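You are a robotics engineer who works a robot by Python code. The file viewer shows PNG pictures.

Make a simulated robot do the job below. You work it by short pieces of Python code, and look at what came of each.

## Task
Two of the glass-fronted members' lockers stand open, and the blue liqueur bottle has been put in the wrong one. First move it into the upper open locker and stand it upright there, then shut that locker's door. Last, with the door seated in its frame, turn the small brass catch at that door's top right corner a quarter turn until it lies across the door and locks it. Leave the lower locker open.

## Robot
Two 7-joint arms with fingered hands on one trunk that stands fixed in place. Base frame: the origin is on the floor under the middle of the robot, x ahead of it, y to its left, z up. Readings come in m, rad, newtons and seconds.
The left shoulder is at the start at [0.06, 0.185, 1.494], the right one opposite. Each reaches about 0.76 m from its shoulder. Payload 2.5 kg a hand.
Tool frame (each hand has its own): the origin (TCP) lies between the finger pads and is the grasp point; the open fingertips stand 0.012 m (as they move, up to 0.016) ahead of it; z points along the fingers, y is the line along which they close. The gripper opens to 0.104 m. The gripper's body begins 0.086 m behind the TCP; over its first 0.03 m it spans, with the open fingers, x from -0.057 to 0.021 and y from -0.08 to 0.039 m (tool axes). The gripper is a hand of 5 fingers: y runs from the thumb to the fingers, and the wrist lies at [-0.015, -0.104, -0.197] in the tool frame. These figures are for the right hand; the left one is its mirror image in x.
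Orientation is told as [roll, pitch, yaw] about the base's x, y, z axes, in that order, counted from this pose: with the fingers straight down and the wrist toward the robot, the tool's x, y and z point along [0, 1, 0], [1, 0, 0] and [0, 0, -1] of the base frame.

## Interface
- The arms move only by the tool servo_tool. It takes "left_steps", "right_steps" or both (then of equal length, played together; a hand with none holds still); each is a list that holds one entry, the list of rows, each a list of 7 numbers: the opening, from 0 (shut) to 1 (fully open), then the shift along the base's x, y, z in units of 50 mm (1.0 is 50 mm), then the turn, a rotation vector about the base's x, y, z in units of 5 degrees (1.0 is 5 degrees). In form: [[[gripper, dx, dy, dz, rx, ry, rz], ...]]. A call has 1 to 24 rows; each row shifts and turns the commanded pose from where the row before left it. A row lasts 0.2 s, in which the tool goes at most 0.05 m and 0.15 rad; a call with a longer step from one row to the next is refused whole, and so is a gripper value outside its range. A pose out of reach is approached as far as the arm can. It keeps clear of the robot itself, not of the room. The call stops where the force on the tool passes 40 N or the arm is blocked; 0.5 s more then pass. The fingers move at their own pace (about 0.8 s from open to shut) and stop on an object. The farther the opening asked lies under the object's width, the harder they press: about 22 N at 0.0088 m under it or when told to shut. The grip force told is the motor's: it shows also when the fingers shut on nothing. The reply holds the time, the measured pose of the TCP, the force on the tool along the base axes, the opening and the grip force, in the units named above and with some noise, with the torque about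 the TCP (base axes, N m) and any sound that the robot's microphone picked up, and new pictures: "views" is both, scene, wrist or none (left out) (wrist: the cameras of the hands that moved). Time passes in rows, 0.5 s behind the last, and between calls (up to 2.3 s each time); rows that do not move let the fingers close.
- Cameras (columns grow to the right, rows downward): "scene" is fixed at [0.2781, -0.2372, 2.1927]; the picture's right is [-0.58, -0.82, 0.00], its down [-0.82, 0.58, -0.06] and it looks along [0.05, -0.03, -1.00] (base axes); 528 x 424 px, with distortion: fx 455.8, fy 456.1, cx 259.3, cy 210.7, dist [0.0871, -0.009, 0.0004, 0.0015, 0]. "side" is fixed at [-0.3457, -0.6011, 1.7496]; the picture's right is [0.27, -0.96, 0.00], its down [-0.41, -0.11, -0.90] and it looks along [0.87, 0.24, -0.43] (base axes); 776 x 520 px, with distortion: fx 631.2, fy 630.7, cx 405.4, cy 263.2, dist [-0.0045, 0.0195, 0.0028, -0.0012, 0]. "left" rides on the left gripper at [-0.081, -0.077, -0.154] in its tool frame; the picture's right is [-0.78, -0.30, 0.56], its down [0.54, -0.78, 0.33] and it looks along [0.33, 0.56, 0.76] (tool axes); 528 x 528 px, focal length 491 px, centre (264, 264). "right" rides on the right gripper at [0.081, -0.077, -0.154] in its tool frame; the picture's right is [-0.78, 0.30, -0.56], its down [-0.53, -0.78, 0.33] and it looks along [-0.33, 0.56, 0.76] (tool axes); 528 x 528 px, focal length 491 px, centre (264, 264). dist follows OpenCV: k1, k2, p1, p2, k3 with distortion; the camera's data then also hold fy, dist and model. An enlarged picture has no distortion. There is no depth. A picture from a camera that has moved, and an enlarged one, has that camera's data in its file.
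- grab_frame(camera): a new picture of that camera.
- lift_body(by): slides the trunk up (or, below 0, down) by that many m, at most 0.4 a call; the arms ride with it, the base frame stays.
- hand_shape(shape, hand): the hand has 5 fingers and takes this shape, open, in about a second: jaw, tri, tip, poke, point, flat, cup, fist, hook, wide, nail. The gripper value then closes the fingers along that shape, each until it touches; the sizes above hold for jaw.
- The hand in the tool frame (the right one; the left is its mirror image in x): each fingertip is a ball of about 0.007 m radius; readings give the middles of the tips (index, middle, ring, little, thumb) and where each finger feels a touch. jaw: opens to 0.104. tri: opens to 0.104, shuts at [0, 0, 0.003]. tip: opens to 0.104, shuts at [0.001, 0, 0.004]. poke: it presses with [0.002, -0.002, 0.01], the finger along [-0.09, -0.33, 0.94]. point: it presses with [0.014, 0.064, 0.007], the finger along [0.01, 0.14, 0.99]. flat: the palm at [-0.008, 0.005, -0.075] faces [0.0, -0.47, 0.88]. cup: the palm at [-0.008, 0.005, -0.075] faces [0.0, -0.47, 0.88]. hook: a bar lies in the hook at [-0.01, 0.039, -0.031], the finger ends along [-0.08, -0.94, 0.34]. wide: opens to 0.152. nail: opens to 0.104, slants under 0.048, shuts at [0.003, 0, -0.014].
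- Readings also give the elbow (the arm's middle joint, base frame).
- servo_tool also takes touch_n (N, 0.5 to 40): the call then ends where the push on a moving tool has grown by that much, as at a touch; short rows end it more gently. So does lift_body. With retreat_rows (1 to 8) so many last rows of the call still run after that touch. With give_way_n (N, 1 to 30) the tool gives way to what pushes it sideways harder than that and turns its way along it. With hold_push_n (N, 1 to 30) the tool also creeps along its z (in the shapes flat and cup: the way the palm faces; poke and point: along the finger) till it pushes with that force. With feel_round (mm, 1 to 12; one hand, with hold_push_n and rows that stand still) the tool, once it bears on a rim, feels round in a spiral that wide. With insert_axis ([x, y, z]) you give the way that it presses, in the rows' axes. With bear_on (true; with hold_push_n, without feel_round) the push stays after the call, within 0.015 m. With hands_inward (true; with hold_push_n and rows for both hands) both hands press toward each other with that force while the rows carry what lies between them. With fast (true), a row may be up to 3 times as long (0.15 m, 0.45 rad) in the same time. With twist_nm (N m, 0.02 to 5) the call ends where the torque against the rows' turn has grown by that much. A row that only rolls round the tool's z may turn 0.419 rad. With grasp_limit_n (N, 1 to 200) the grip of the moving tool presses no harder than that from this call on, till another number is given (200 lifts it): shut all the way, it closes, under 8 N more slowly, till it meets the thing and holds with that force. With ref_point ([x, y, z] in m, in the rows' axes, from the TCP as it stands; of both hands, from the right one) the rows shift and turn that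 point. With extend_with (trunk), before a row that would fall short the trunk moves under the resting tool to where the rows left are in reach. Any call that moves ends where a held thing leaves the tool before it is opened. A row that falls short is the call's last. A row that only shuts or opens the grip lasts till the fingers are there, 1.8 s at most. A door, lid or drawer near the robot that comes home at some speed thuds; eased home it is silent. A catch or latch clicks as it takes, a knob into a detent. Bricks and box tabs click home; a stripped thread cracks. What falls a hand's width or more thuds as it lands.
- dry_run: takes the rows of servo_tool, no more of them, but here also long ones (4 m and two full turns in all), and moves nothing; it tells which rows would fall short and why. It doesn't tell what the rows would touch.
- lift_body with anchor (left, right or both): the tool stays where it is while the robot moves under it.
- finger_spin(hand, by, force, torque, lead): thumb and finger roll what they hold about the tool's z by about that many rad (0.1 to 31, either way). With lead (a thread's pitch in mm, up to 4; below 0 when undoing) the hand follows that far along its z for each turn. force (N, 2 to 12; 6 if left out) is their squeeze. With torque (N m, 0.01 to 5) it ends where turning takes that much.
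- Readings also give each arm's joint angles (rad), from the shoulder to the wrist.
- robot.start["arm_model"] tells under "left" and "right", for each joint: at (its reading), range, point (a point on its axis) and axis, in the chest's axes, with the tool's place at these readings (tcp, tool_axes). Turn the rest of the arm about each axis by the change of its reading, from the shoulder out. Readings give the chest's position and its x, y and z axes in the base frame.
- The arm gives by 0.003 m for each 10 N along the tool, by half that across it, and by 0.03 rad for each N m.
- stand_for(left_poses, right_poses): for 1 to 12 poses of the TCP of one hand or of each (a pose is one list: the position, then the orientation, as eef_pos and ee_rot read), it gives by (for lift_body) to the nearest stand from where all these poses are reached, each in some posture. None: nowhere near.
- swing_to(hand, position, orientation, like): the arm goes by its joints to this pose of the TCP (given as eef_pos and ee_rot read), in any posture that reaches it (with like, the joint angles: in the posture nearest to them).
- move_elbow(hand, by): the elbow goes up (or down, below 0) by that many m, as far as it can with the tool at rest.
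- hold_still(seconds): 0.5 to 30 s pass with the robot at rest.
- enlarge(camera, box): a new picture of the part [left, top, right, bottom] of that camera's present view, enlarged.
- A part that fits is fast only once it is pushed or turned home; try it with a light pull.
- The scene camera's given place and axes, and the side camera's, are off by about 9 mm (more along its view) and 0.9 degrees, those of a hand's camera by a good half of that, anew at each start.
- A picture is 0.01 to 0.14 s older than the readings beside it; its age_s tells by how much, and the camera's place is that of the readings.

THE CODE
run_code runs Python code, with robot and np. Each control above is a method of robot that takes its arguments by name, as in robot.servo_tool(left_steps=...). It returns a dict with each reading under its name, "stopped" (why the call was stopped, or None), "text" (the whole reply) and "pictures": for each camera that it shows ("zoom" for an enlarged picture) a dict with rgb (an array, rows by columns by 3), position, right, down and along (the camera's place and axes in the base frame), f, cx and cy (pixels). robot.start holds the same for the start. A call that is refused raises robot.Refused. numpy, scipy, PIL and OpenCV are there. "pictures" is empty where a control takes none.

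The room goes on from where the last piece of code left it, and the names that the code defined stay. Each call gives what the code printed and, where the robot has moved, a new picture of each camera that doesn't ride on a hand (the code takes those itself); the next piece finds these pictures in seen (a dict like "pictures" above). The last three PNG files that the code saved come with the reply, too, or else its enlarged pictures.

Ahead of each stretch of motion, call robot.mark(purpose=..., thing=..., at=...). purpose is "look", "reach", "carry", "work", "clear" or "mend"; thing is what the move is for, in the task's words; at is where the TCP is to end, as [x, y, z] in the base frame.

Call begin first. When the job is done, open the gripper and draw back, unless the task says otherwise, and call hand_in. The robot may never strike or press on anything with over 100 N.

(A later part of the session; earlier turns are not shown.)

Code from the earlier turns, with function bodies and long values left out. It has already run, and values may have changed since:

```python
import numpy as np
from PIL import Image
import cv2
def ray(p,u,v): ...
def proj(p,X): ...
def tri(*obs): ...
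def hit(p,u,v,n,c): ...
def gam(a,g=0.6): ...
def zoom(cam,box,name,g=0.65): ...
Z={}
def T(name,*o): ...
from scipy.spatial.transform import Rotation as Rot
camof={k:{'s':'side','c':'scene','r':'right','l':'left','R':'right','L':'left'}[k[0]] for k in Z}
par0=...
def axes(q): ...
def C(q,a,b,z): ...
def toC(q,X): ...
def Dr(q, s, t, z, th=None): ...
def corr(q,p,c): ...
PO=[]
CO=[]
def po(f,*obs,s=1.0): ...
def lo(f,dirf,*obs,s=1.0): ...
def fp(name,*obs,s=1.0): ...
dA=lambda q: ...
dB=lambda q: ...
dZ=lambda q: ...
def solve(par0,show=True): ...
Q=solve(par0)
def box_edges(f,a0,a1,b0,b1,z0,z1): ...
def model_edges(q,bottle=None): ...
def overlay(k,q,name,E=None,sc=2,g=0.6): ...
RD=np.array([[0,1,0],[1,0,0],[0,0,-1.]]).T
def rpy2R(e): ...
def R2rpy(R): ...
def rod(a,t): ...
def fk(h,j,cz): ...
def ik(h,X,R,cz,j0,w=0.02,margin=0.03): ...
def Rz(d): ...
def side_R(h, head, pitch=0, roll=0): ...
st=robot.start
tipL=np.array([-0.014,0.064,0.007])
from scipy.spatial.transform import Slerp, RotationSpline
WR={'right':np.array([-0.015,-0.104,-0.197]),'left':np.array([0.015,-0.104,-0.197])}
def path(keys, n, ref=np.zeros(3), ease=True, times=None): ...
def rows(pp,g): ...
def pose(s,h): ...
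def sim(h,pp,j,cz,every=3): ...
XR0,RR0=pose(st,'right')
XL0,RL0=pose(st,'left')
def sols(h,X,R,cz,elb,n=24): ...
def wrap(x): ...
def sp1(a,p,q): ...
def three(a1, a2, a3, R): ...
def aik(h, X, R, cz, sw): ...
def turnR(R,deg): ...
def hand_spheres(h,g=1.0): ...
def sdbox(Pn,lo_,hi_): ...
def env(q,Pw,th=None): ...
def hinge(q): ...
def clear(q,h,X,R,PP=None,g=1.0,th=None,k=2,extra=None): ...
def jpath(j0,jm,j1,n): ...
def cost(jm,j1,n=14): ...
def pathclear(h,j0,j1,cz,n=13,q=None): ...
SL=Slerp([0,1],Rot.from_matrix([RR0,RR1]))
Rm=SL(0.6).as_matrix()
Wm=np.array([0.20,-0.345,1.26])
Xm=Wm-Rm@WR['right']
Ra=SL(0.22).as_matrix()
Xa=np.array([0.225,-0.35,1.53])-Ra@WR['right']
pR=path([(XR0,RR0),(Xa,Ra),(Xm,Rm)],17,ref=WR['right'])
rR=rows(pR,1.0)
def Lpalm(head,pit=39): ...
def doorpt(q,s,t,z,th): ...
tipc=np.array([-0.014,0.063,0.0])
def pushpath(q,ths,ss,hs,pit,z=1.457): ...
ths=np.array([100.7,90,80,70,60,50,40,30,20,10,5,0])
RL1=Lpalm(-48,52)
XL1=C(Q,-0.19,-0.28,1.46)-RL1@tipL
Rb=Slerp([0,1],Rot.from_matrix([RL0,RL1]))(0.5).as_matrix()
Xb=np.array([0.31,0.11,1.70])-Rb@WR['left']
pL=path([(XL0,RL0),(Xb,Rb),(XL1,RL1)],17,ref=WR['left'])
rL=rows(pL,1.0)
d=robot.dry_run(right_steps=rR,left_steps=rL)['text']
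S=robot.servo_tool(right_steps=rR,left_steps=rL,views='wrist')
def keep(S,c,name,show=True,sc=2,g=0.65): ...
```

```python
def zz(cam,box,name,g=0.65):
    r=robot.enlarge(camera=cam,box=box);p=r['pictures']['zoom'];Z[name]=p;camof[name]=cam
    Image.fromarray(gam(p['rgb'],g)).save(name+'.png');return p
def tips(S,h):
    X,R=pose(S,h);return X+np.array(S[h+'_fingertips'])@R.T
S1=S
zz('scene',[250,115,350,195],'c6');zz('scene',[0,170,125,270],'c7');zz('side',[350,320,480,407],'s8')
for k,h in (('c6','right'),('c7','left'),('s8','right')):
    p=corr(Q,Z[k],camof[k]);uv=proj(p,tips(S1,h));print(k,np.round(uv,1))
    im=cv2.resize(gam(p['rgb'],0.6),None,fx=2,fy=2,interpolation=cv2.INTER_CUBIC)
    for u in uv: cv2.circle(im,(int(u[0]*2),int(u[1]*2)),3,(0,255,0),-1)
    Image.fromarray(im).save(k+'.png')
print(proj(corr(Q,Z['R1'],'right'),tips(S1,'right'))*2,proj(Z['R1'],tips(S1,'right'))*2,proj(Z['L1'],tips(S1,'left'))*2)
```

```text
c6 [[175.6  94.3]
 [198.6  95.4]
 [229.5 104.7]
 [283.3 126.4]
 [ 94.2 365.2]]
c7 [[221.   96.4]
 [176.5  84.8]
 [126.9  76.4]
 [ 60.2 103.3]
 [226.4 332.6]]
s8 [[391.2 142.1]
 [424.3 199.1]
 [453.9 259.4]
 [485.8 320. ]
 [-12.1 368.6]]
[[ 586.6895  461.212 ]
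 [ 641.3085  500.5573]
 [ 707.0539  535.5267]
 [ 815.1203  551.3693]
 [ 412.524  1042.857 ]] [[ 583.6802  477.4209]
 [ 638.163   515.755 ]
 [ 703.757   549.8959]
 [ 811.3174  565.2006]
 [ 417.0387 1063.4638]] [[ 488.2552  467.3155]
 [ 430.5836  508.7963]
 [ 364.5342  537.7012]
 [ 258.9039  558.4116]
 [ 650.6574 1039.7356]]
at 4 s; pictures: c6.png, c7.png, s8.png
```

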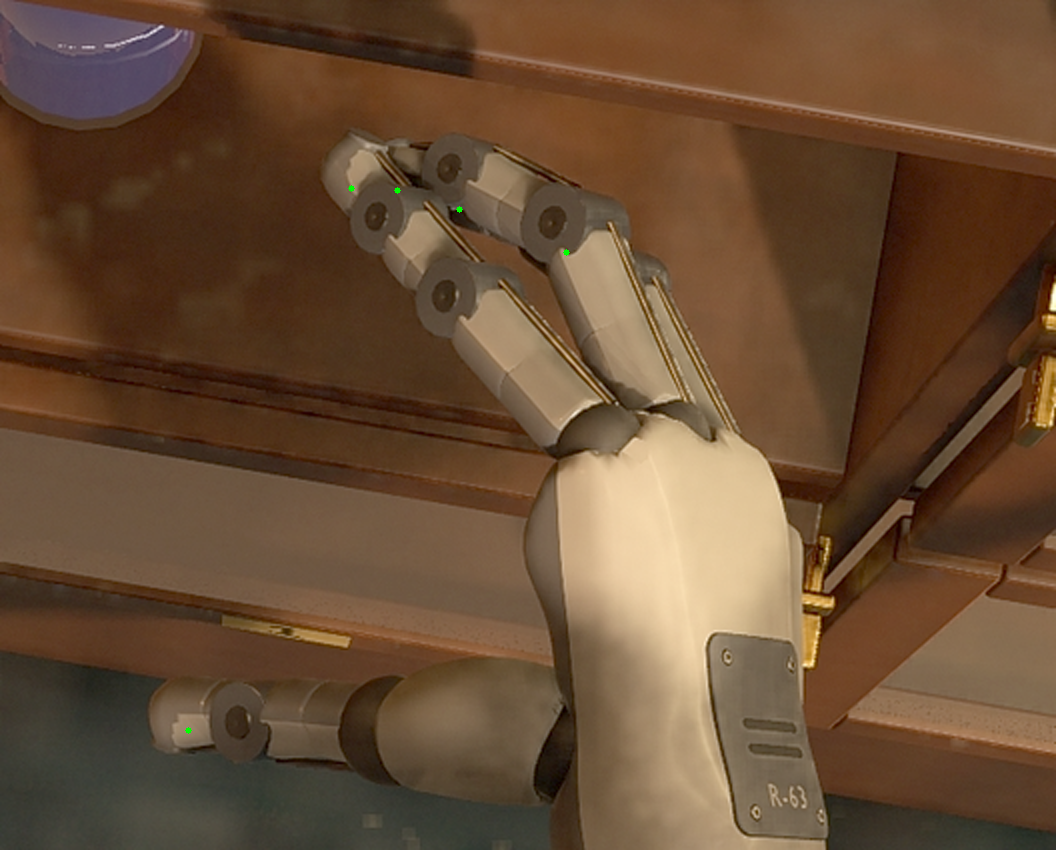

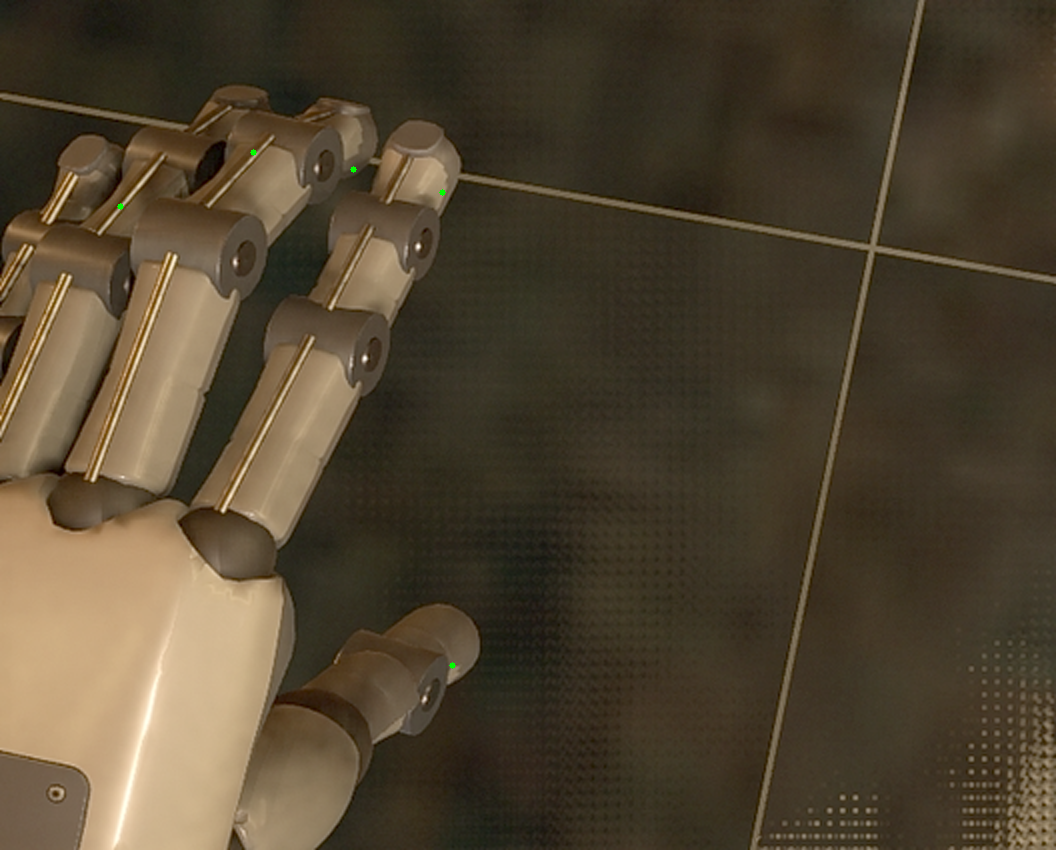

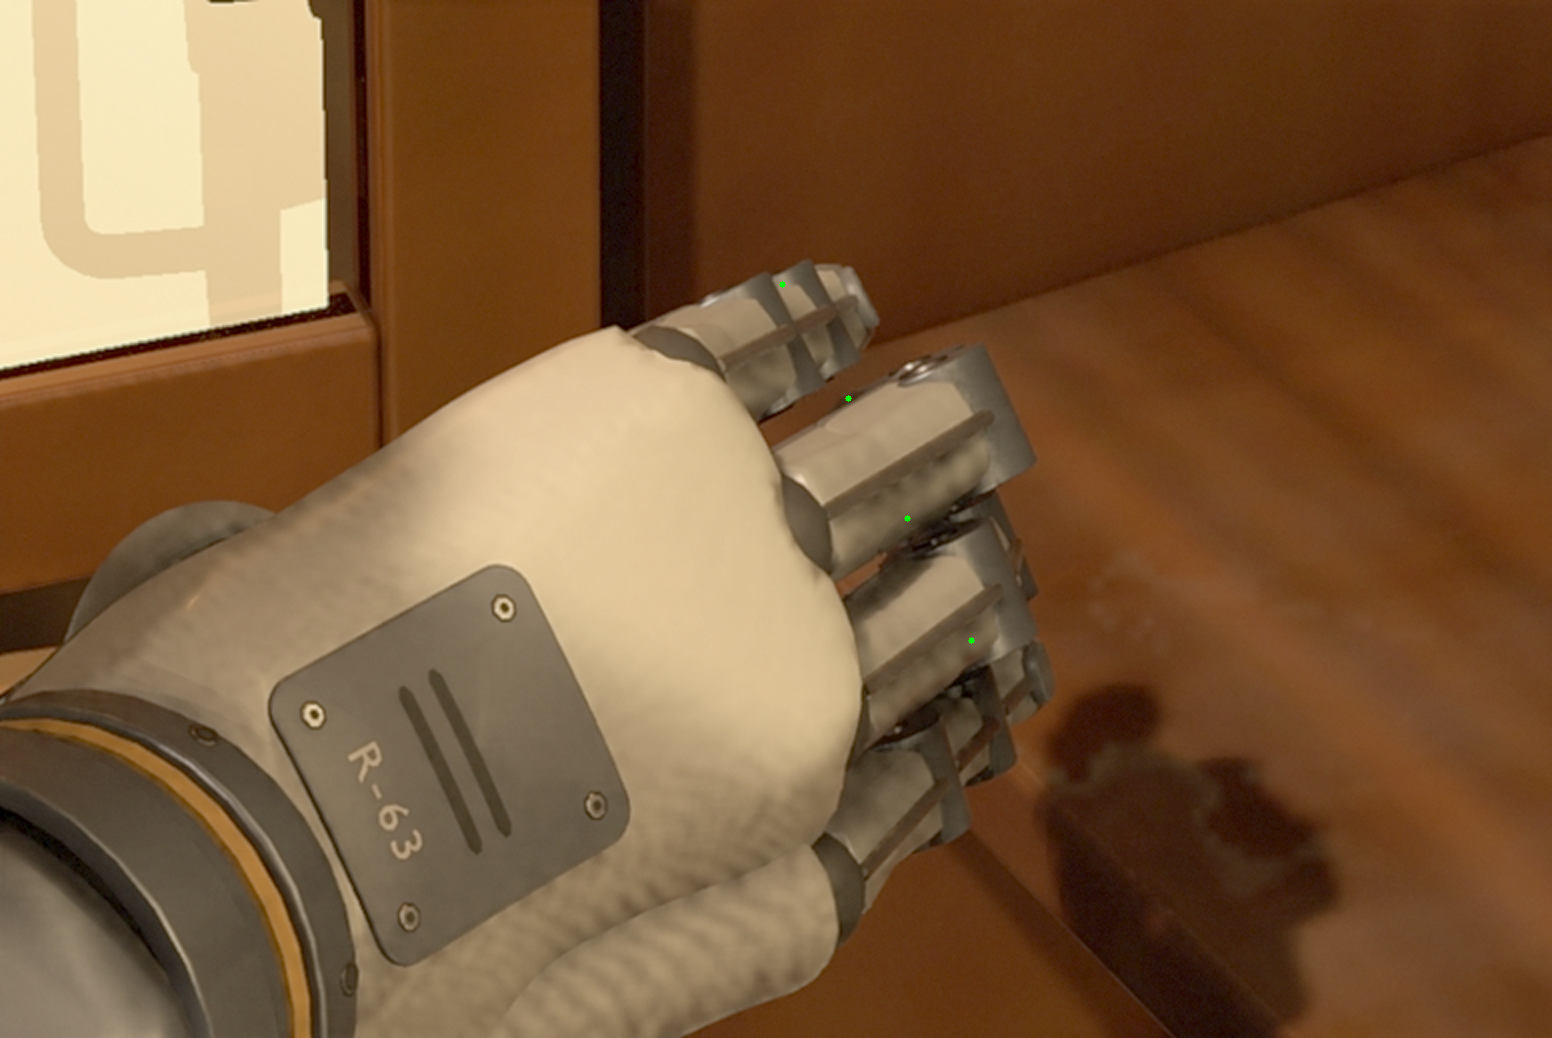

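```python
PO[:]=[o for o in PO if (o[1],o[2],o[3]) not in [('c5',72,88),('r2',104,323),('r2',411,57)]]
def po2(f,k,u,v,s=1.0): po(f,(k,u/2,v/2),s=s)
def lo2(f,d,k,u,v,s=1.0): lo(f,d,(k,u/2,v/2),s=s)
tR=tips(S1,'right');tL=tips(S1,'left')
def const(X): return lambda q:X
for X,k,u,v,s in [(tR[0],'c6',352,165,1),(tR[4],'c6',182,715,1),(tL[0],'c7',425,160,1.5),(tL[1],'c7',345,135,1.5),(tL[4],'c7',442,640,1.5),(tR[0],'s8',832,305,1.5),
   (tR[0],'R1',591,463,4),(tR[1],'R1',645,506,4),(tR[2],'R1',711,536,4),(tL[0],'L1',474,468,4),(tL[1],'L1',420,508,4),(tL[2],'L1',357,537,4)]: po2(const(X),k,u,v,s)
par0['D']=0.3;par0['sh']=0.018
po2(lambda q:C(q,0,0,q['z1']),'R1',294,694,2)
po2(lambda q:C(q,0,q['D'],q['z1']),'R1',497,363,2);po2(lambda q:C(q,q['W'],q['D'],q['z1']),'R1',1050,298,2)
po2(lambda q:C(q,0,q['D'],q['z1']),'R0',660,403,20)
lo2(lambda q:C(q,0,0,q['z1']),dA,'R1',660,696,2);lo2(lambda q:C(q,0,0,q['z1']-q['sh']),dA,'R1',320,733,2);lo2(lambda q:C(q,0,0,q['z1']-q['sh']),dA,'R1',640,735,2)
lo2(lambda q:C(q,0,q['D'],0),dZ,'R1',412,5,2)
lo2(lambda q:C(q,0,0,q['z1']),dA,'c6',480,62);lo2(lambda q:C(q,0,0,q['z1']),dA,'c6',1040,152)
po2(lambda q:Dr(q,0,0,q['ztop']-q['dh']),'R1',301,725,3);po2(lambda q:Dr(q,q['st'],0,q['ztop']-q['dh']),'R1',243,793,3)
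po2(lambda q:Dr(q,0,0,q['ztop']-q['pitch'],q['th2']),'R1',323,785,3);po2(lambda q:Dr(q,q['st'],0,q['ztop']-q['pitch'],q['th2']),'R1',268,855,3)
CO+=[('R1',696/2,1045/2)]
Q=solve(par0)
print(np.degrees([Q['phi'],Q['th'],Q['th2']]),C(Q,Q['ba'],Q['bb'],Q['z0']),C(Q,Q['ca'],Q['cb'],Q['cz']))
overlay('R1',Q,'o1')
jm=np.array(S['right_joint angles'])
for a,b,z,hd,sw in ((0.19,-0.085,1.225,0,1.3),(0.19,-0.085,1.225,0,1.1),(0.18,-0.08,1.225,3,1.2)):
    XR1=C(Q,a,b,z);RR1=side_R('right',hd)
    j1=max([o for o in aik('right',XR1,RR1,1.495,sw) if o[1][5]<0 and o[1][1]<1.8],key=lambda o:o[0])[1]
    print(j1,pathclear('right',jm,j1,1.495))
```

```text
phi=-0.7817(0.0026); x0=0.5995(0.0015); y0=-0.3347(0.0007); W=0.3195(0.0012); z1=1.0983(0.0014); z0=0.6958(0.0029); td=0.0230(0.0012); ztop=1.4787(0.0010); ca=0.3248(0.0013); cz=1.4184(0.0013); cb=-0.0509(0.0011); cbar=-0.0287(0.0011); pitch=0.4007(0.0013); ba=0.0616(0.0014); bb=0.1021(0.0018); br=0.0369(0.0005); th=1.7571(0.0039); th2=1.8422(0.0135); ha=0.0175(0.0011); hb=-0.0232(0.0011); dw=0.3120(0.0010); dt=0.0144(0.0005); st=0.0333(0.0004); colp=0.3305(0.0019); scene0=-0.0150(0.0014); scene1=0.0088(0.0018); scene2=0.0058(0.0016); scene3=0.0148(0.0019); scene4=-0.0055(0.0013); scene5=0.0029(0.0020); side0=-0.0016(0.0027); side1=-0.0082(0.0025); side2=-0.0031(0.0028); side3=-0.0077(0.0022); side4=-0.0049(0.0026); side5=-0.0033(0.0018); right0=-0.0002(0.0008); right1=0.0021(0.0007); right2=-0.0008(0.0014); right3=-0.0038(0.0012); right4=-0.0061(0.0015); right5=-0.0079(0.0019); left0=0.0022(0.0013); left1=-0.0002(0.0012); left2=0.0011(0.0023); left3=-0.0026(0.0043); left4=-0.0001(0.0044); left5=0.0024(0.0044); sb=-0.0000(1.0000); cL=0.0275(0.0011); ct=0.0110(0.0006); d7a=0.3412(0.0013); dh=0.3722(0.0013); pa=0.1582(0.0014); pz=1.5207(0.0013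); pb=-0.0230(0.0012); D=0.3189(0.0029); sh=0.0185(0.0012)
rms 0.8430403703904348 [(('r1', 286, 467), np.float64(3.2)), (('c5', 91, 178), np.float64(-3.2)), (('s5', 624, 237), np.float64(-3.8))]
[-44.7856 100.6737 105.552 ] [ 0.6286 -0.4503  0.6958] [ 0.3345 -0.5293  1.4184]
[-0.5301  0.7675 -0.1185  1.8915 -1.1968 -1.013  -2.7192] ((0.0798089401150755, 'Rcols'), np.float64(0.08911693694881569), np.float64(0.20264532762796972))
[-0.5413  0.6084  0.0097  1.8915 -1.2699 -0.8574 -2.787 ] ((0.07980749235263548, 'Rcols'), np.float64(0.0743817203005631), np.float64(0.17429490808952758))
[-0.5209  0.694  -0.0421  1.8676 -1.2499 -0.8666 -2.7333] ((0.08305121629830609, 'Rcols'), np.float64(0.07780116117611115), np.float64(0.17645634071743294))
at 4 s; pictures: o1.png
```

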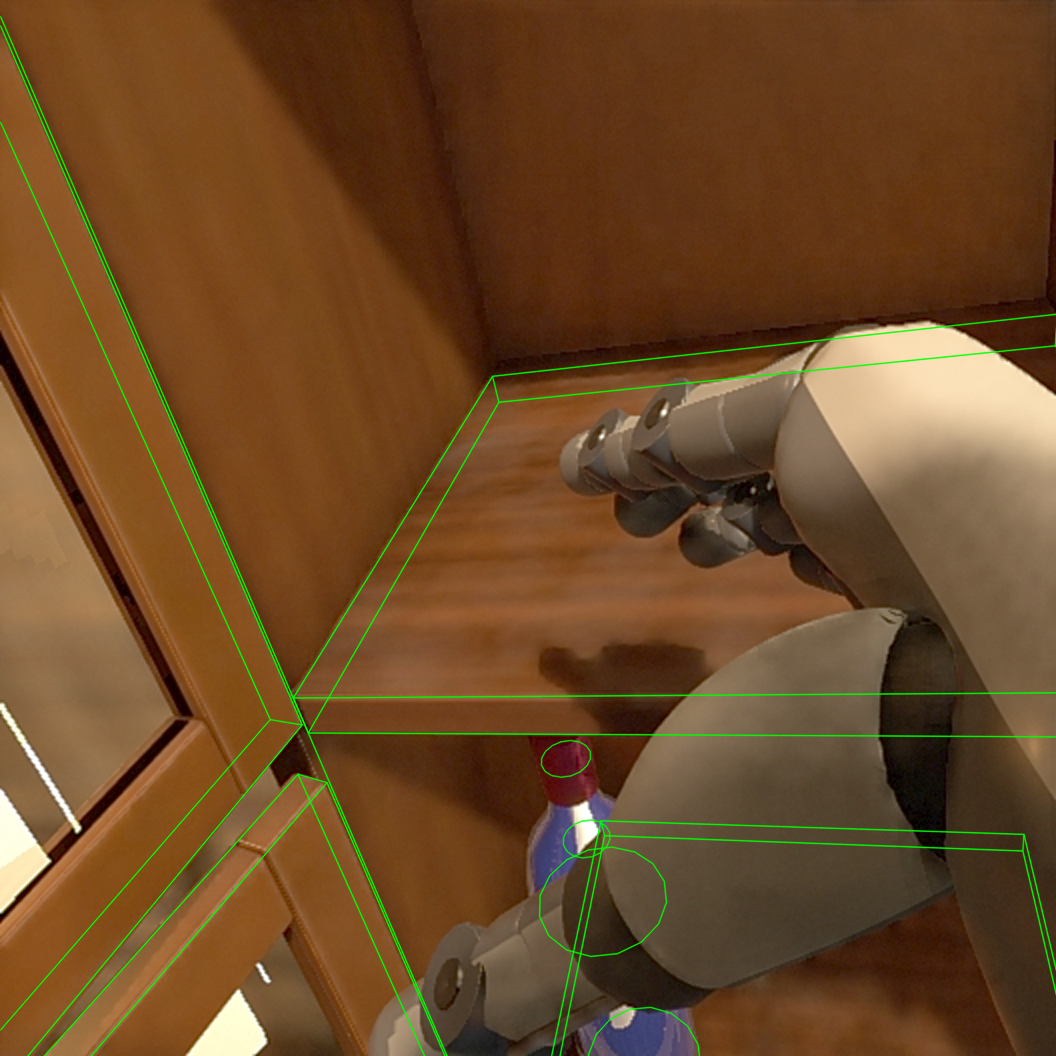

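```python
XR1=C(Q,0.185,-0.08,1.232);RR1=side_R('right',2)
j1=max([o for o in aik('right',XR1,RR1,1.495,1.2) if o[1][5]<0 and o[1][1]<1.8],key=lambda o:o[0])[1]
print(j1,pathclear('right',jm,j1,1.495))
print([clear(Q,'right',XR1-[0,0,d],RR1,fk('right',j1,1.495-d)[2],k=1)[0][:2] for d in (0,0.1,0.2,0.3,0.4)])
fl=lambda v:[float(x) for x in v]
robot.mark(purpose='reach',thing='blue liqueur bottle',at=fl(XR1))
S=robot.swing_to(hand='right',position=fl(XR1),orientation=fl(R2rpy(RR1)),like=fl(j1))
def brief(S,hs=('right',)):
    print('stopped:',S['stopped'],'t',S['clock'],'chest',S['chest position'][2])
    for h in hs:
        print(h,S[h+'_eef_pos'],'C',np.round(toC(Q,np.array(S[h+'_eef_pos'])),4),S[h+'_ee_rot'],'F',S[h+'_force'],'T',S[h+'_ft_torque'],'gap',S[h+'_finger_gap'],S[h+'_gripper_force'],'\n  j',S[h+'_joint angles'],'elb',S[h+'_elbow'])
    known=('clock','left_','right_','trunk','chest')
    for l in S['text'].split('\n'):
        if not l.startswith(known) or 'touch' in l or 'mean' in l: print('  >',l)
brief(S)
keep(robot.grab_frame(camera='right'),'right','R2')
X,R=pose(S,'right');assert np.linalg.norm(X-XR1)<0.01 and S['stopped'] is None
robot.mark(purpose='reach',thing='blue liqueur bottle',at=fl(XR1-[0,0,0.4]))
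S=robot.lift_body(by=-0.4);brief(S,('right','left'))
keep(robot.grab_frame(camera='right'),'right','R3')
```

```text
[-0.5412  0.696  -0.0188  1.8999 -1.2209 -0.8795 -2.7633] ((0.07938752888065886, 'Rcols'), np.float64(0.08002989815398205), np.float64(0.1825189450178904))
[(0.079, 'Rcols'), (0.028, 'shelf1'), (0.044, 'shelf1'), (0.079, 'Rcols'), (0.079, 'Rcols')]
stopped: None t 6.1 chest 1.4948
right [0.4126, -0.4095, 1.2323] C [ 0.1848 -0.0799  1.2323] [1.563, 0.001, -1.535] F [0.9, -0.5, -0.4] T [-0.02, 0.02, -0.02] gap 0.1035 0.0 
  j [-0.539, 0.686, -0.01, 1.902, -1.216, -0.867, -2.779] elb [-0.0275, -0.3547, 1.3049]
stopped: None t 11.5 chest 1.0963
right [0.4128, -0.4093, 0.8331] C [ 0.1845 -0.0799  0.8331] [1.565, -0.001, -1.535] F [-1.4, -0.4, -0.5] T [0.01, 0.01, 0.0] gap 0.1035 0.1 
  j [-0.541, 0.695, -0.017, 1.899, -1.22, -0.874, -2.77] elb [-0.0291, -0.3574, 0.9071]
left [0.5175, 0.043, 1.027] C [-0.2103 -0.3242  1.027 ] [0.007, -0.663, -0.833] F [0.6, 0.3, 0.0] T [-0.01, 0.01, -0.05] gap 0.1038 0.2 
  j [1.663, 1.002, -1.604, 1.944, 1.271, -0.307, 0.372] elb [0.2213, 0.4048, 1.1115]
at 12 s; pictures: scene, side, R2.png, R3.png
```

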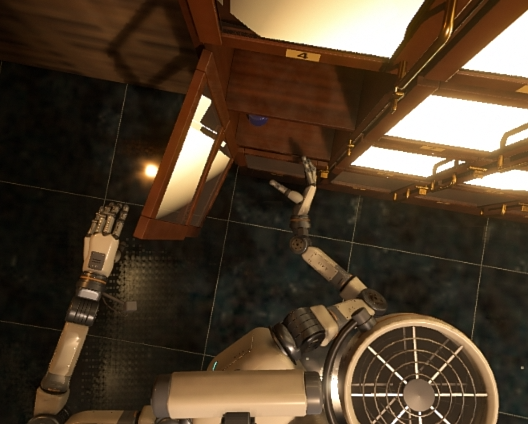

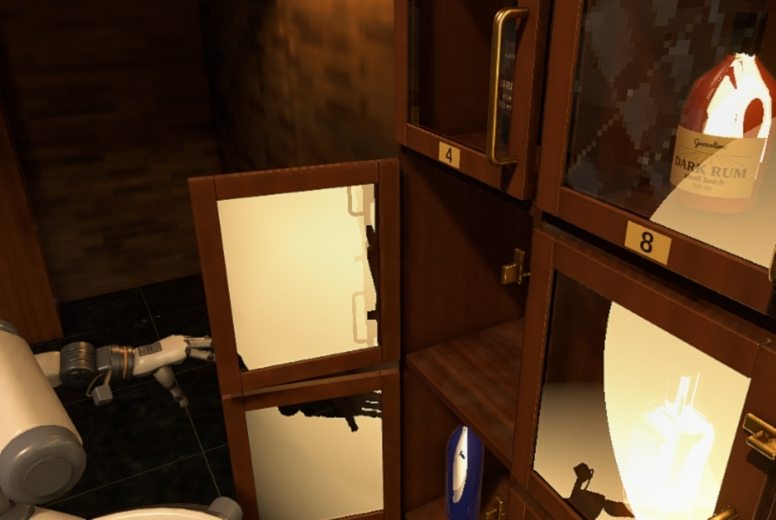

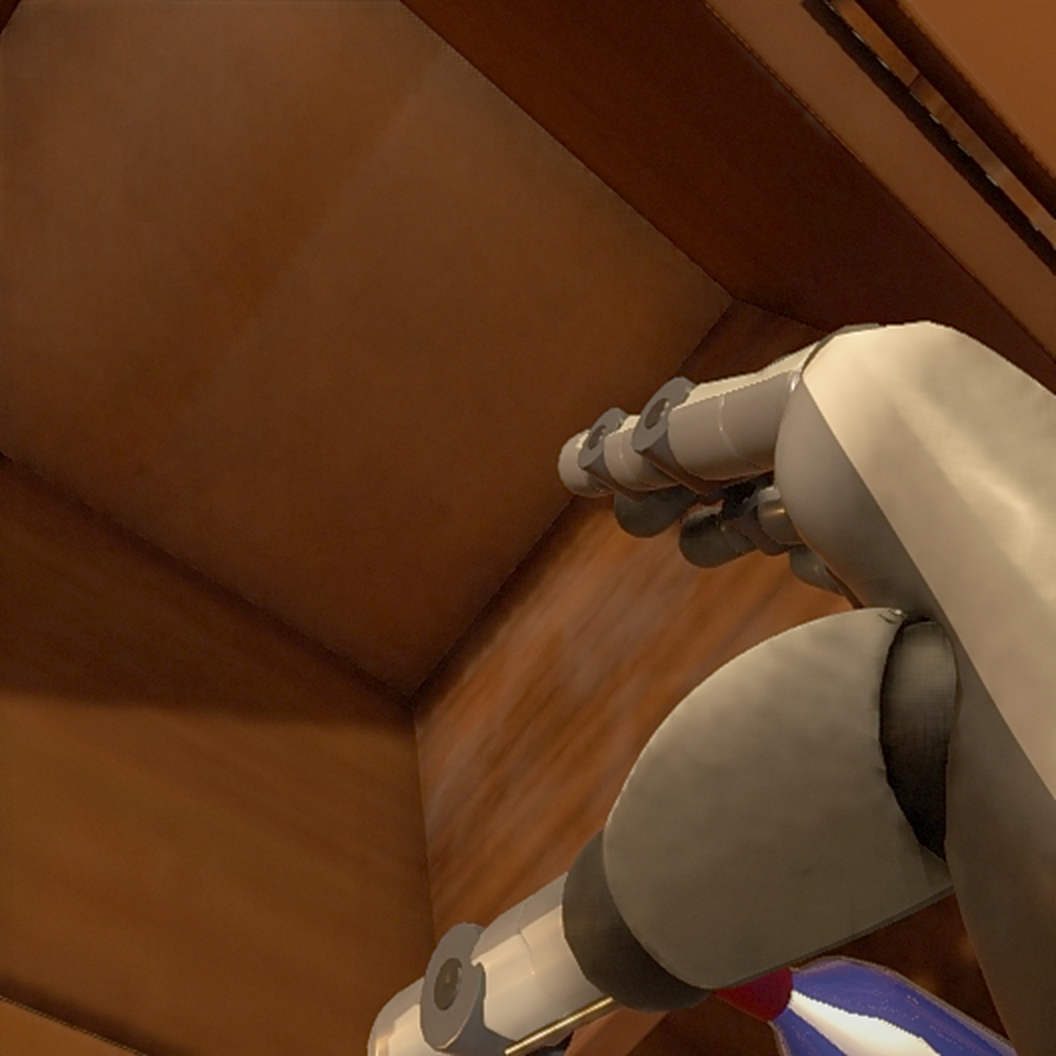

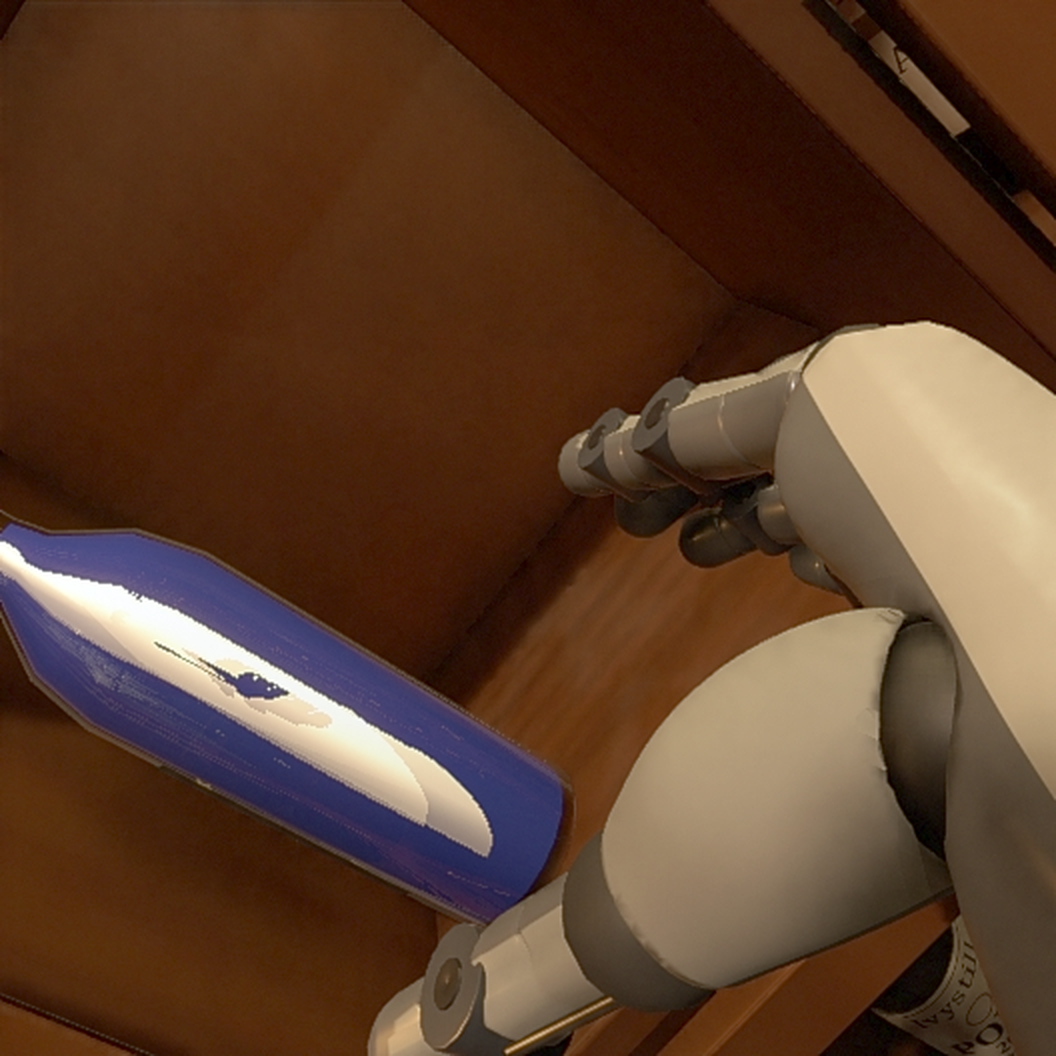

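```python
po2(lambda q:C(q,0,q['D'],q['z1']),'R2',413,700,2);po2(lambda q:C(q,q['W'],q['D'],q['z1']),'R2',736,298,2);po2(lambda q:C(q,q['W'],q['D'],q['z0']),'R3',737,299,3)
lo2(lambda q:C(q,0,0,q['z1']),dB,'R2',433,935,2);lo2(lambda q:C(q,0,0,q['z0']),dB,'R3',435,935,3)
lo2(lambda q:C(q,0,q['D'],0),dZ,'R2',5,456,2);lo2(lambda q:C(q,q['W'],q['D'],0),dZ,'R2',404,3,2);lo2(lambda q:C(q,q['W'],q['D'],0),dZ,'R3',405,3,2)
lo2(lambda q:C(q,q['W'],0,0),dZ,'R2',706,3,2);lo2(lambda q:C(q,q['W'],0,0),dZ,'R2',1050,352,2);lo2(lambda q:C(q,q['W'],0,0),dZ,'R3',707,3,2)
CO+=[('R3',u/2,v/2) for u,v in [(215,556),(400,667),(560,769),(95,727),(300,838),(470,920)]]+[('R2',930/2,995/2),('R2',1010/2,1046/2)]
Q=solve(par0)
print(np.degrees([Q['phi'],Q['th'],Q['th2']]),C(Q,Q['ba'],Q['bb'],Q['z0']),C(Q,Q['ca'],Q['cb'],Q['cz']))
def bottle_edges(q,a,b,z0,prof=((0,1),(0.19,1),(0.245,0.36),(0.3,0.36))):
    E=[]
    for z,r in prof:
        r=r*q['br'];t=np.linspace(0,2*np.pi,25);pp=[C(q,a+r*np.cos(x),b+r*np.sin(x),z0+z) for x in t];E+=list(zip(pp[:-1],pp[1:]))
    return E
overlay('R3',Q,'o1',E=bottle_edges(Q,Q['ba'],Q['bb'],Q['z0'])+box_edges(lambda a,b,z:C(Q,a,b,z),0,Q['W'],0,Q['D'],Q['z0'],Q['z1']-0.018))
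```

```text
phi=-0.7797(0.0020); x0=0.5989(0.0013); y0=-0.3338(0.0007); W=0.3180(0.0010); z1=1.1000(0.0011); z0=0.7000(0.0018); td=0.0226(0.0012); ztop=1.4784(0.0009); ca=0.3238(0.0011); cz=1.4182(0.0013); cb=-0.0504(0.0011); cbar=-0.0282(0.0011); pitch=0.3995(0.0012); ba=0.0612(0.0012); bb=0.1019(0.0018); br=0.0366(0.0004); th=1.7577(0.0034); th2=1.8415(0.0136); ha=0.0171(0.0010); hb=-0.0225(0.0010); dw=0.3115(0.0010); dt=0.0144(0.0005); st=0.0333(0.0004); colp=0.3296(0.0018); scene0=-0.0153(0.0014); scene1=0.0085(0.0018); scene2=0.0073(0.0015); scene3=0.0148(0.0018); scene4=-0.0057(0.0013); scene5=0.0016(0.0019); side0=-0.0001(0.0027); side1=-0.0072(0.0023); side2=-0.0004(0.0026); side3=-0.0062(0.0021); side4=-0.0070(0.0025); side5=-0.0041(0.0018); right0=-0.0004(0.0007); right1=0.0022(0.0006); right2=-0.0002(0.0012); right3=-0.0020(0.0010); right4=-0.0066(0.0013); right5=-0.0096(0.0014); left0=0.0022(0.0013); left1=-0.0002(0.0012); left2=0.0012(0.0023); left3=-0.0025(0.0043); left4=-0.0001(0.0044); left5=0.0022(0.0043); sb=-0.0000(1.0000); cL=0.0275(0.0011); ct=0.0110(0.0006); d7a=0.3402(0.0013); dh=0.3715(0.0012); pa=0.1575(0.0013); pz=1.5204(0.0012); pb=-0.0224(0.0012); D=0.3181(0.0021); sh=0.0186(0.0011)
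rms 0.8717494323695528 [(('r1', 286, 467), np.float64(3.3)), (('c5', 91, 178), np.float64(-3.2)), (('s5', 624, 237), np.float64(-4.0))]
[-44.6738 100.7105 105.5127] [ 0.6284 -0.4489  0.7   ] [ 0.3354 -0.5286  1.4182]
at 12 s; pictures: o1.png
```

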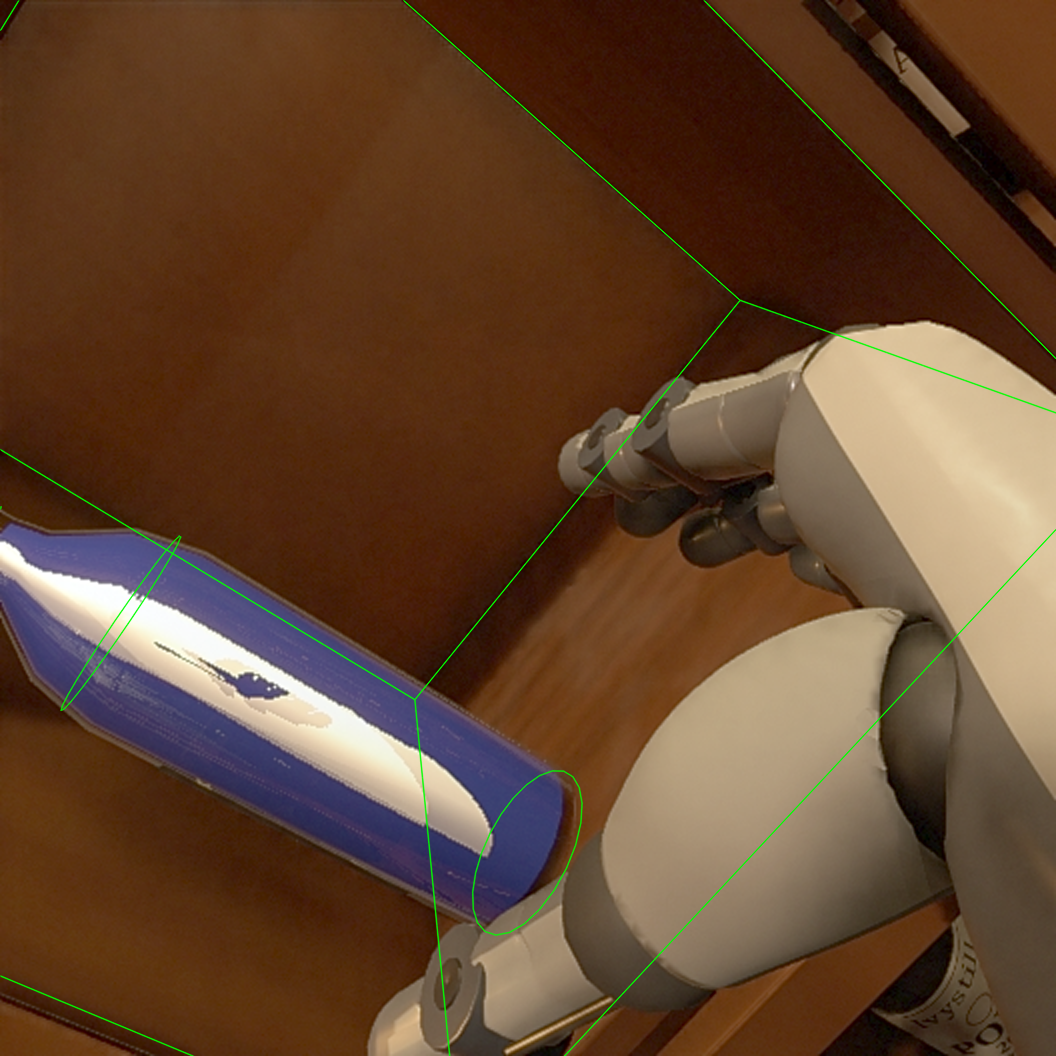

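```python
X0,R0_=pose(S,'right');RG=side_R('right',15);zg=0.833
B=C(Q,Q['ba'],Q['bb'],zg);XG=B+0.008*RG[:,2]-0.0005*RG[:,1]
pp=path([(X0,R0_),(XG-0.085*RG[:,2]-0.018*RG[:,1],side_R('right',12)),(XG-0.04*RG[:,2]-0.002*RG[:,1],RG),(XG,RG)],14,times=[0,5,7.5,10])
rr=rows(pp,1.0);JJ=sim('right',pp,S['right_joint angles'],1.0963,7)
Pn,r=hand_spheres('right')
for (X,R),j in list(zip(pp,JJ))[1:]:
    Pw=X+Pn@R.T;db=np.linalg.norm((Pw-B)[:,:2],axis=1)-r-Q['br']
    print(np.round(toC(Q,X),3),clear(Q,'right',X,R,fk('right',j,1.0963)[2],k=1),'bottle',round(db.min(),3),db.argmin())
d=robot.dry_run(right_steps=rr)['text'];print(d)
```

```text
rows 14 max step 0.02764734308288931 0.03305175530961634
0 [-0.54  0.69 -0.02  1.9  -1.21 -0.88 -2.78] 0.0 0.0 elb [-0.03 -0.36  0.91] wr [ 0.21 -0.31  0.82] tcpC [ 0.185 -0.079  0.833]
7 [ 0.04  0.76 -0.18  1.34 -1.33 -0.48 -2.55] 0.0 0.0 elb [ 0.09 -0.37  0.9 ] wr [ 0.33 -0.39  0.82] tcpC [0.118 0.047 0.833]
14 [ 0.5   0.66 -0.45  0.84 -1.7  -0.39 -2.16] 0.0 0.0 elb [ 0.18 -0.34  0.91] wr [ 0.42 -0.4   0.82] tcpC [0.054 0.105 0.833]
[ 0.181 -0.072  0.833] [(0.076, 'Rcols', 14)] bottle 0.157 1
[ 0.175 -0.058  0.833] [(0.075, 'Rcols', 14)] bottle 0.143 1
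[ 0.166 -0.038  0.833] [(0.076, 'below', 14)] bottle 0.122 1
[ 0.154 -0.013  0.833] [(0.073, 'below', 15)] bottle 0.097 1
[0.143 0.01  0.833] [(0.073, 'below', 15)] bottle 0.076 1
[0.131 0.03  0.833] [(0.069, 'doorL', 4)] bottle 0.057 1
[0.118 0.047 0.833] [(0.061, 'doorL', 4)] bottle 0.041 1
[0.107 0.062 0.833] [(0.058, 'doorL', 4)] bottle 0.029 1
[0.096 0.075 0.833] [(0.054, 'Lwall', 4)] bottle 0.022 1
[0.085 0.086 0.833] [(0.044, 'Lwall', 4)] bottle 0.018 1
[0.073 0.096 0.833] [(0.032, 'Lwall', 4)] bottle 0.015 4
[0.064 0.101 0.833] [(0.023, 'Lwall', 4)] bottle 0.014 4
[0.057 0.104 0.833] [(0.016, 'Lwall', 4)] bottle 0.014 5
[0.054 0.105 0.833] [(0.013, 'Lwall', 4)] bottle 0.013 5
every row is in reach
right fingertips at the last pose, as now bent (base frame): [[0.653, -0.502, 0.838], [0.655, -0.503, 0.821], [0.651, -0.504, 0.804], [0.632, -0.506, 0.789], [0.622, -0.389, 0.832]]
at 12 s; pictures: scene, side
```

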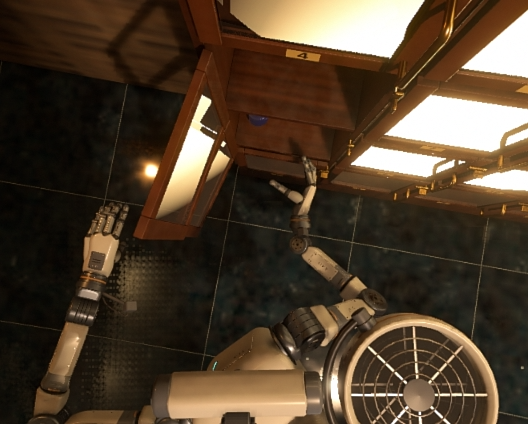

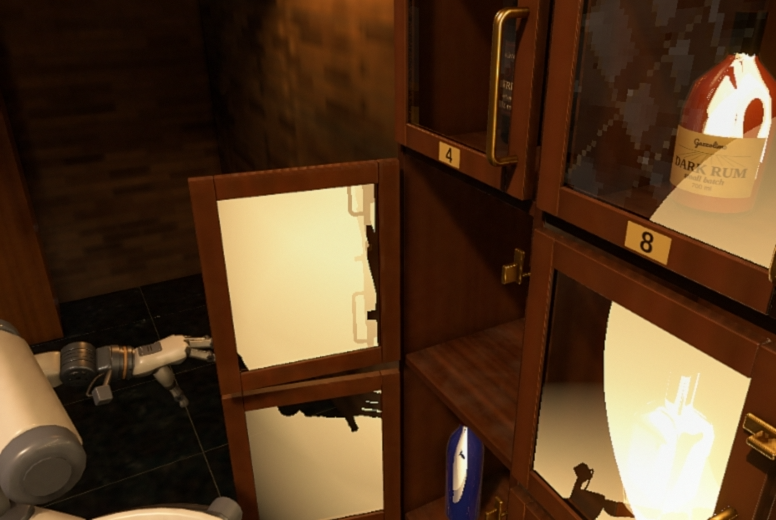

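```python
robot.mark(purpose='reach',thing='blue liqueur bottle',at=fl(XG))
S=robot.servo_tool(right_steps=rr);brief(S);print(XG,R2rpy(RG))
keep(robot.grab_frame(camera='right'),'right','R4',show=False)
overlay('R4',Q,'o1',E=bottle_edges(Q,Q['ba'],Q['bb'],Q['z0'],((0,1),(0.06,1),(0.133,1),(0.175,1))))
zz('side',[390,400,570,520],'s9')
```

```text
stopped: None t 14.7 chest 1.0963
right [0.6356, -0.4461, 0.8324] C [0.0541 0.105  0.8324] [1.579, -0.001, -1.305] F [-0.2, 1.8, -0.9] T [-0.01, 0.0, -0.04] gap 0.1035 0.0 
  j [0.51, 0.66, -0.471, 0.824, -1.726, -0.401, -2.114] elb [0.1824, -0.344, 0.9159]
  > right joints allow a turn about the tool's z of: [0.175, -0.349]
[ 0.636  -0.4464  0.833 ] [ 1.5708  0.     -1.309 ]
at 15 s; pictures: scene, side, o1.png, s9.png
```

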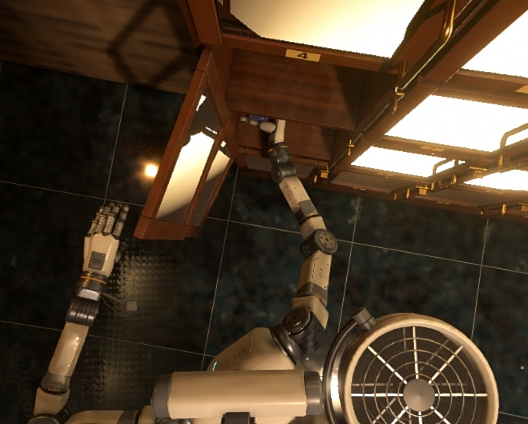

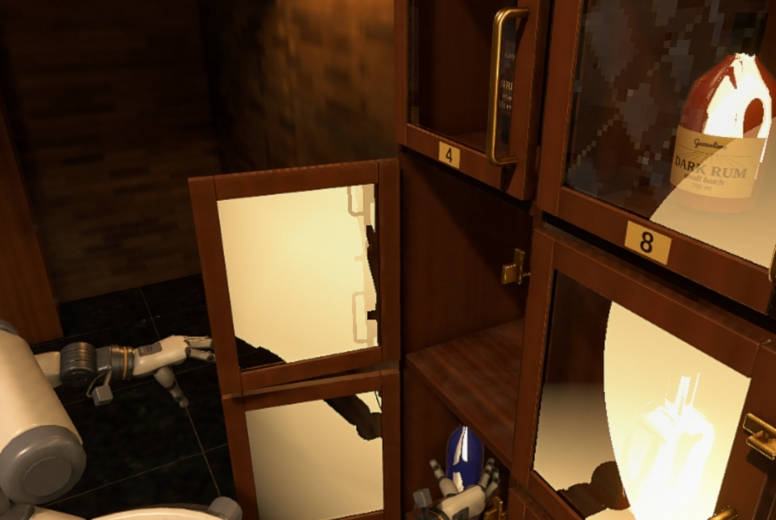

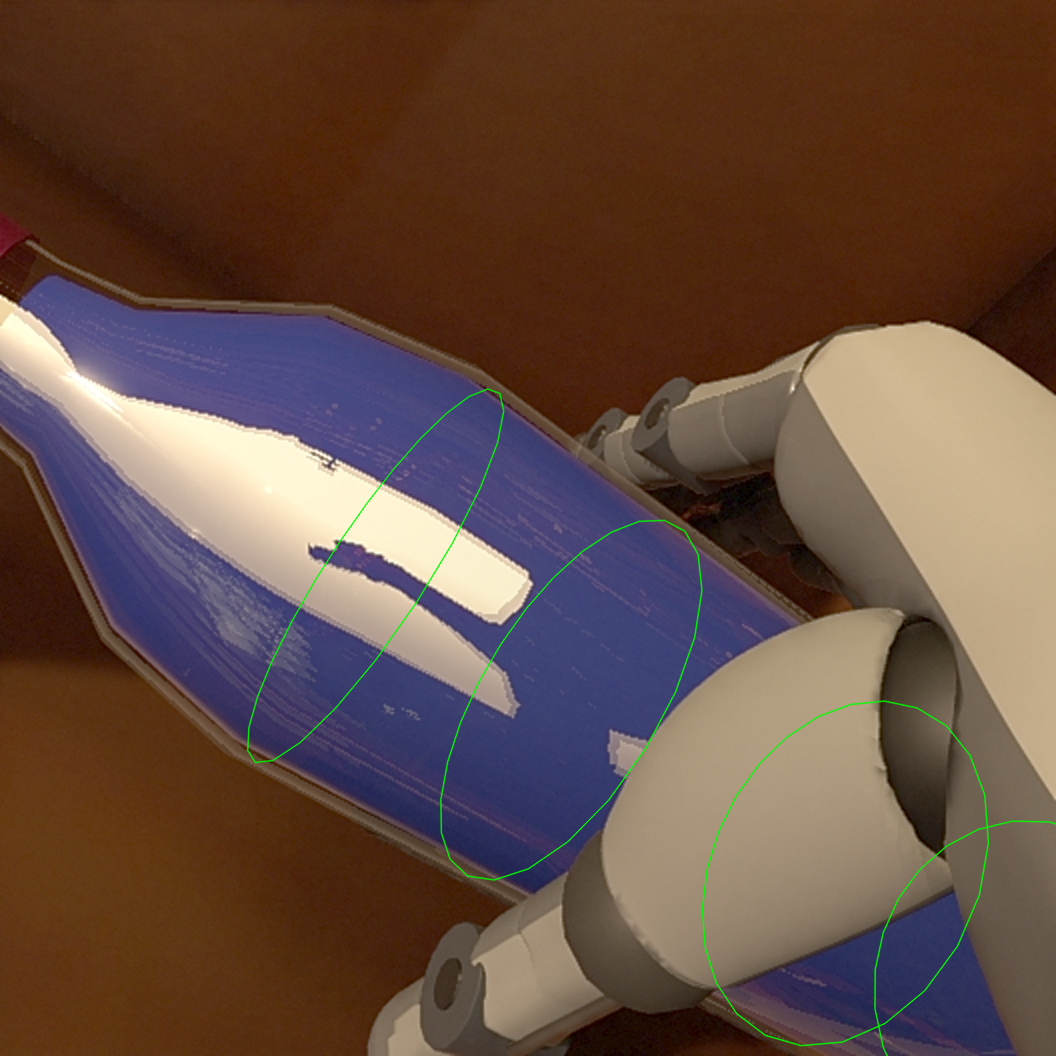

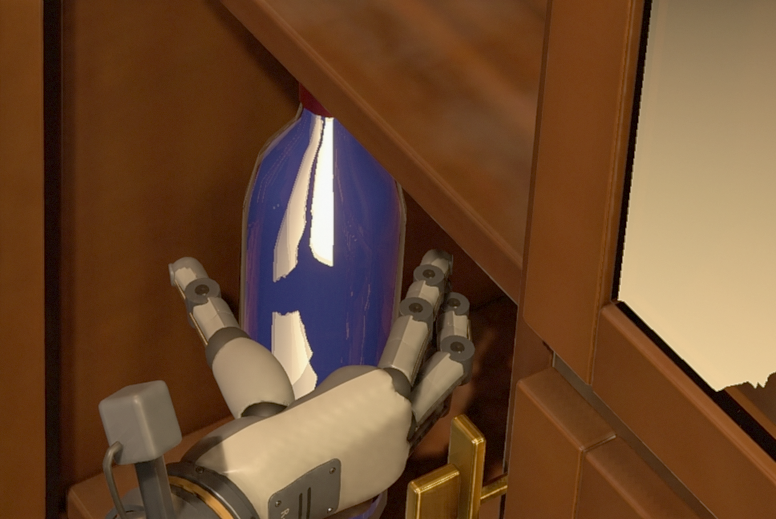

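```python
robot.mark(purpose='reach',thing='blue liqueur bottle',at=fl(XG))
S=robot.servo_tool(right_steps=[[[0.72,0,0,0,0,0,0],[0.0,0,0,0,0,0,0],[0.0,0,0,0,0,0,0]]]);print(S['text'])
keep(robot.grab_frame(camera='right'),'right','R5',show=False)
overlay('R5',Q,'o1',E=bottle_edges(Q,Q['ba'],Q['bb'],Q['z0'],((0,1),(0.06,1),(0.133,1),(0.175,1))))
zz('side',[390,400,570,520],'s10')
```

```text
clock: 16.4
left_eef_pos: [0.5169, 0.0425, 1.0261]
left_ee_rot: [0.006, -0.661, -0.834]
left_force: [0.1, 0.3, 0.0]
left_mean force: [-0.1, -0.02, -0.11]
left_ft_torque: [0.01, -0.01, -0.01]
left_finger_gap: 0.1038
left_gripper_force: 0.0
left_shape: jaw
left_fingertips: [[-0.0064, 0.0582, 0.0032], [0.0111, 0.0588, 0.0037], [0.0282, 0.0605, 0.0001], [0.0431, 0.0567, -0.0194], [0.0008, -0.0585, 0.0017]]
left_joint angles: [1.662, 1.004, -1.604, 1.944, 1.269, -0.305, 0.374]
left_elbow: [0.219, 0.4033, 1.1097]
right_eef_pos: [0.6358, -0.4464, 0.8322]
right_ee_rot: [1.576, -0.008, -1.305]
right_force: [1.1, -1.9, 0.1]
right_mean force: [0.72, -0.36, 0.0]
right_ft_torque: [-0.24, 0.02, -0.03]
right_finger_gap: 0.0676
right_gripper_force: 22.2
right_shape: jaw
right_fingertips: [[0.006, 0.0429, 0.0043], [-0.0113, 0.0434, 0.004], [-0.028, 0.0433, -0.0001], [-0.0425, 0.0445, -0.0127], [0.0, -0.0392, 0.0029]]
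right_touch: [[0.0066, 0.0383, 0.0036], [-0.011, 0.0379, 0.0043], [-0.0278, 0.0373, -0.0001], [-0.0444, 0.0393, -0.0133], [-0.0009, -0.035, 0.0003]]
right_joint angles: [0.511, 0.66, -0.475, 0.82, -1.731, -0.405, -2.112]
right_elbow: [0.182, -0.3433, 0.912]
right joints allow a turn about the tool's z of: [0.175, -0.349]
trunk travel left (down, up): [-0.489, 0.451]
chest position: [0.0004, 0.0015, 1.0963]
chest axes: [[1.0, 0.0, -0.0002], [0.0, 1.0, 0.0001], [0.0002, -0.0001, 1.0]]
at 16 s; pictures: scene, side, o1.png, s10.png
```

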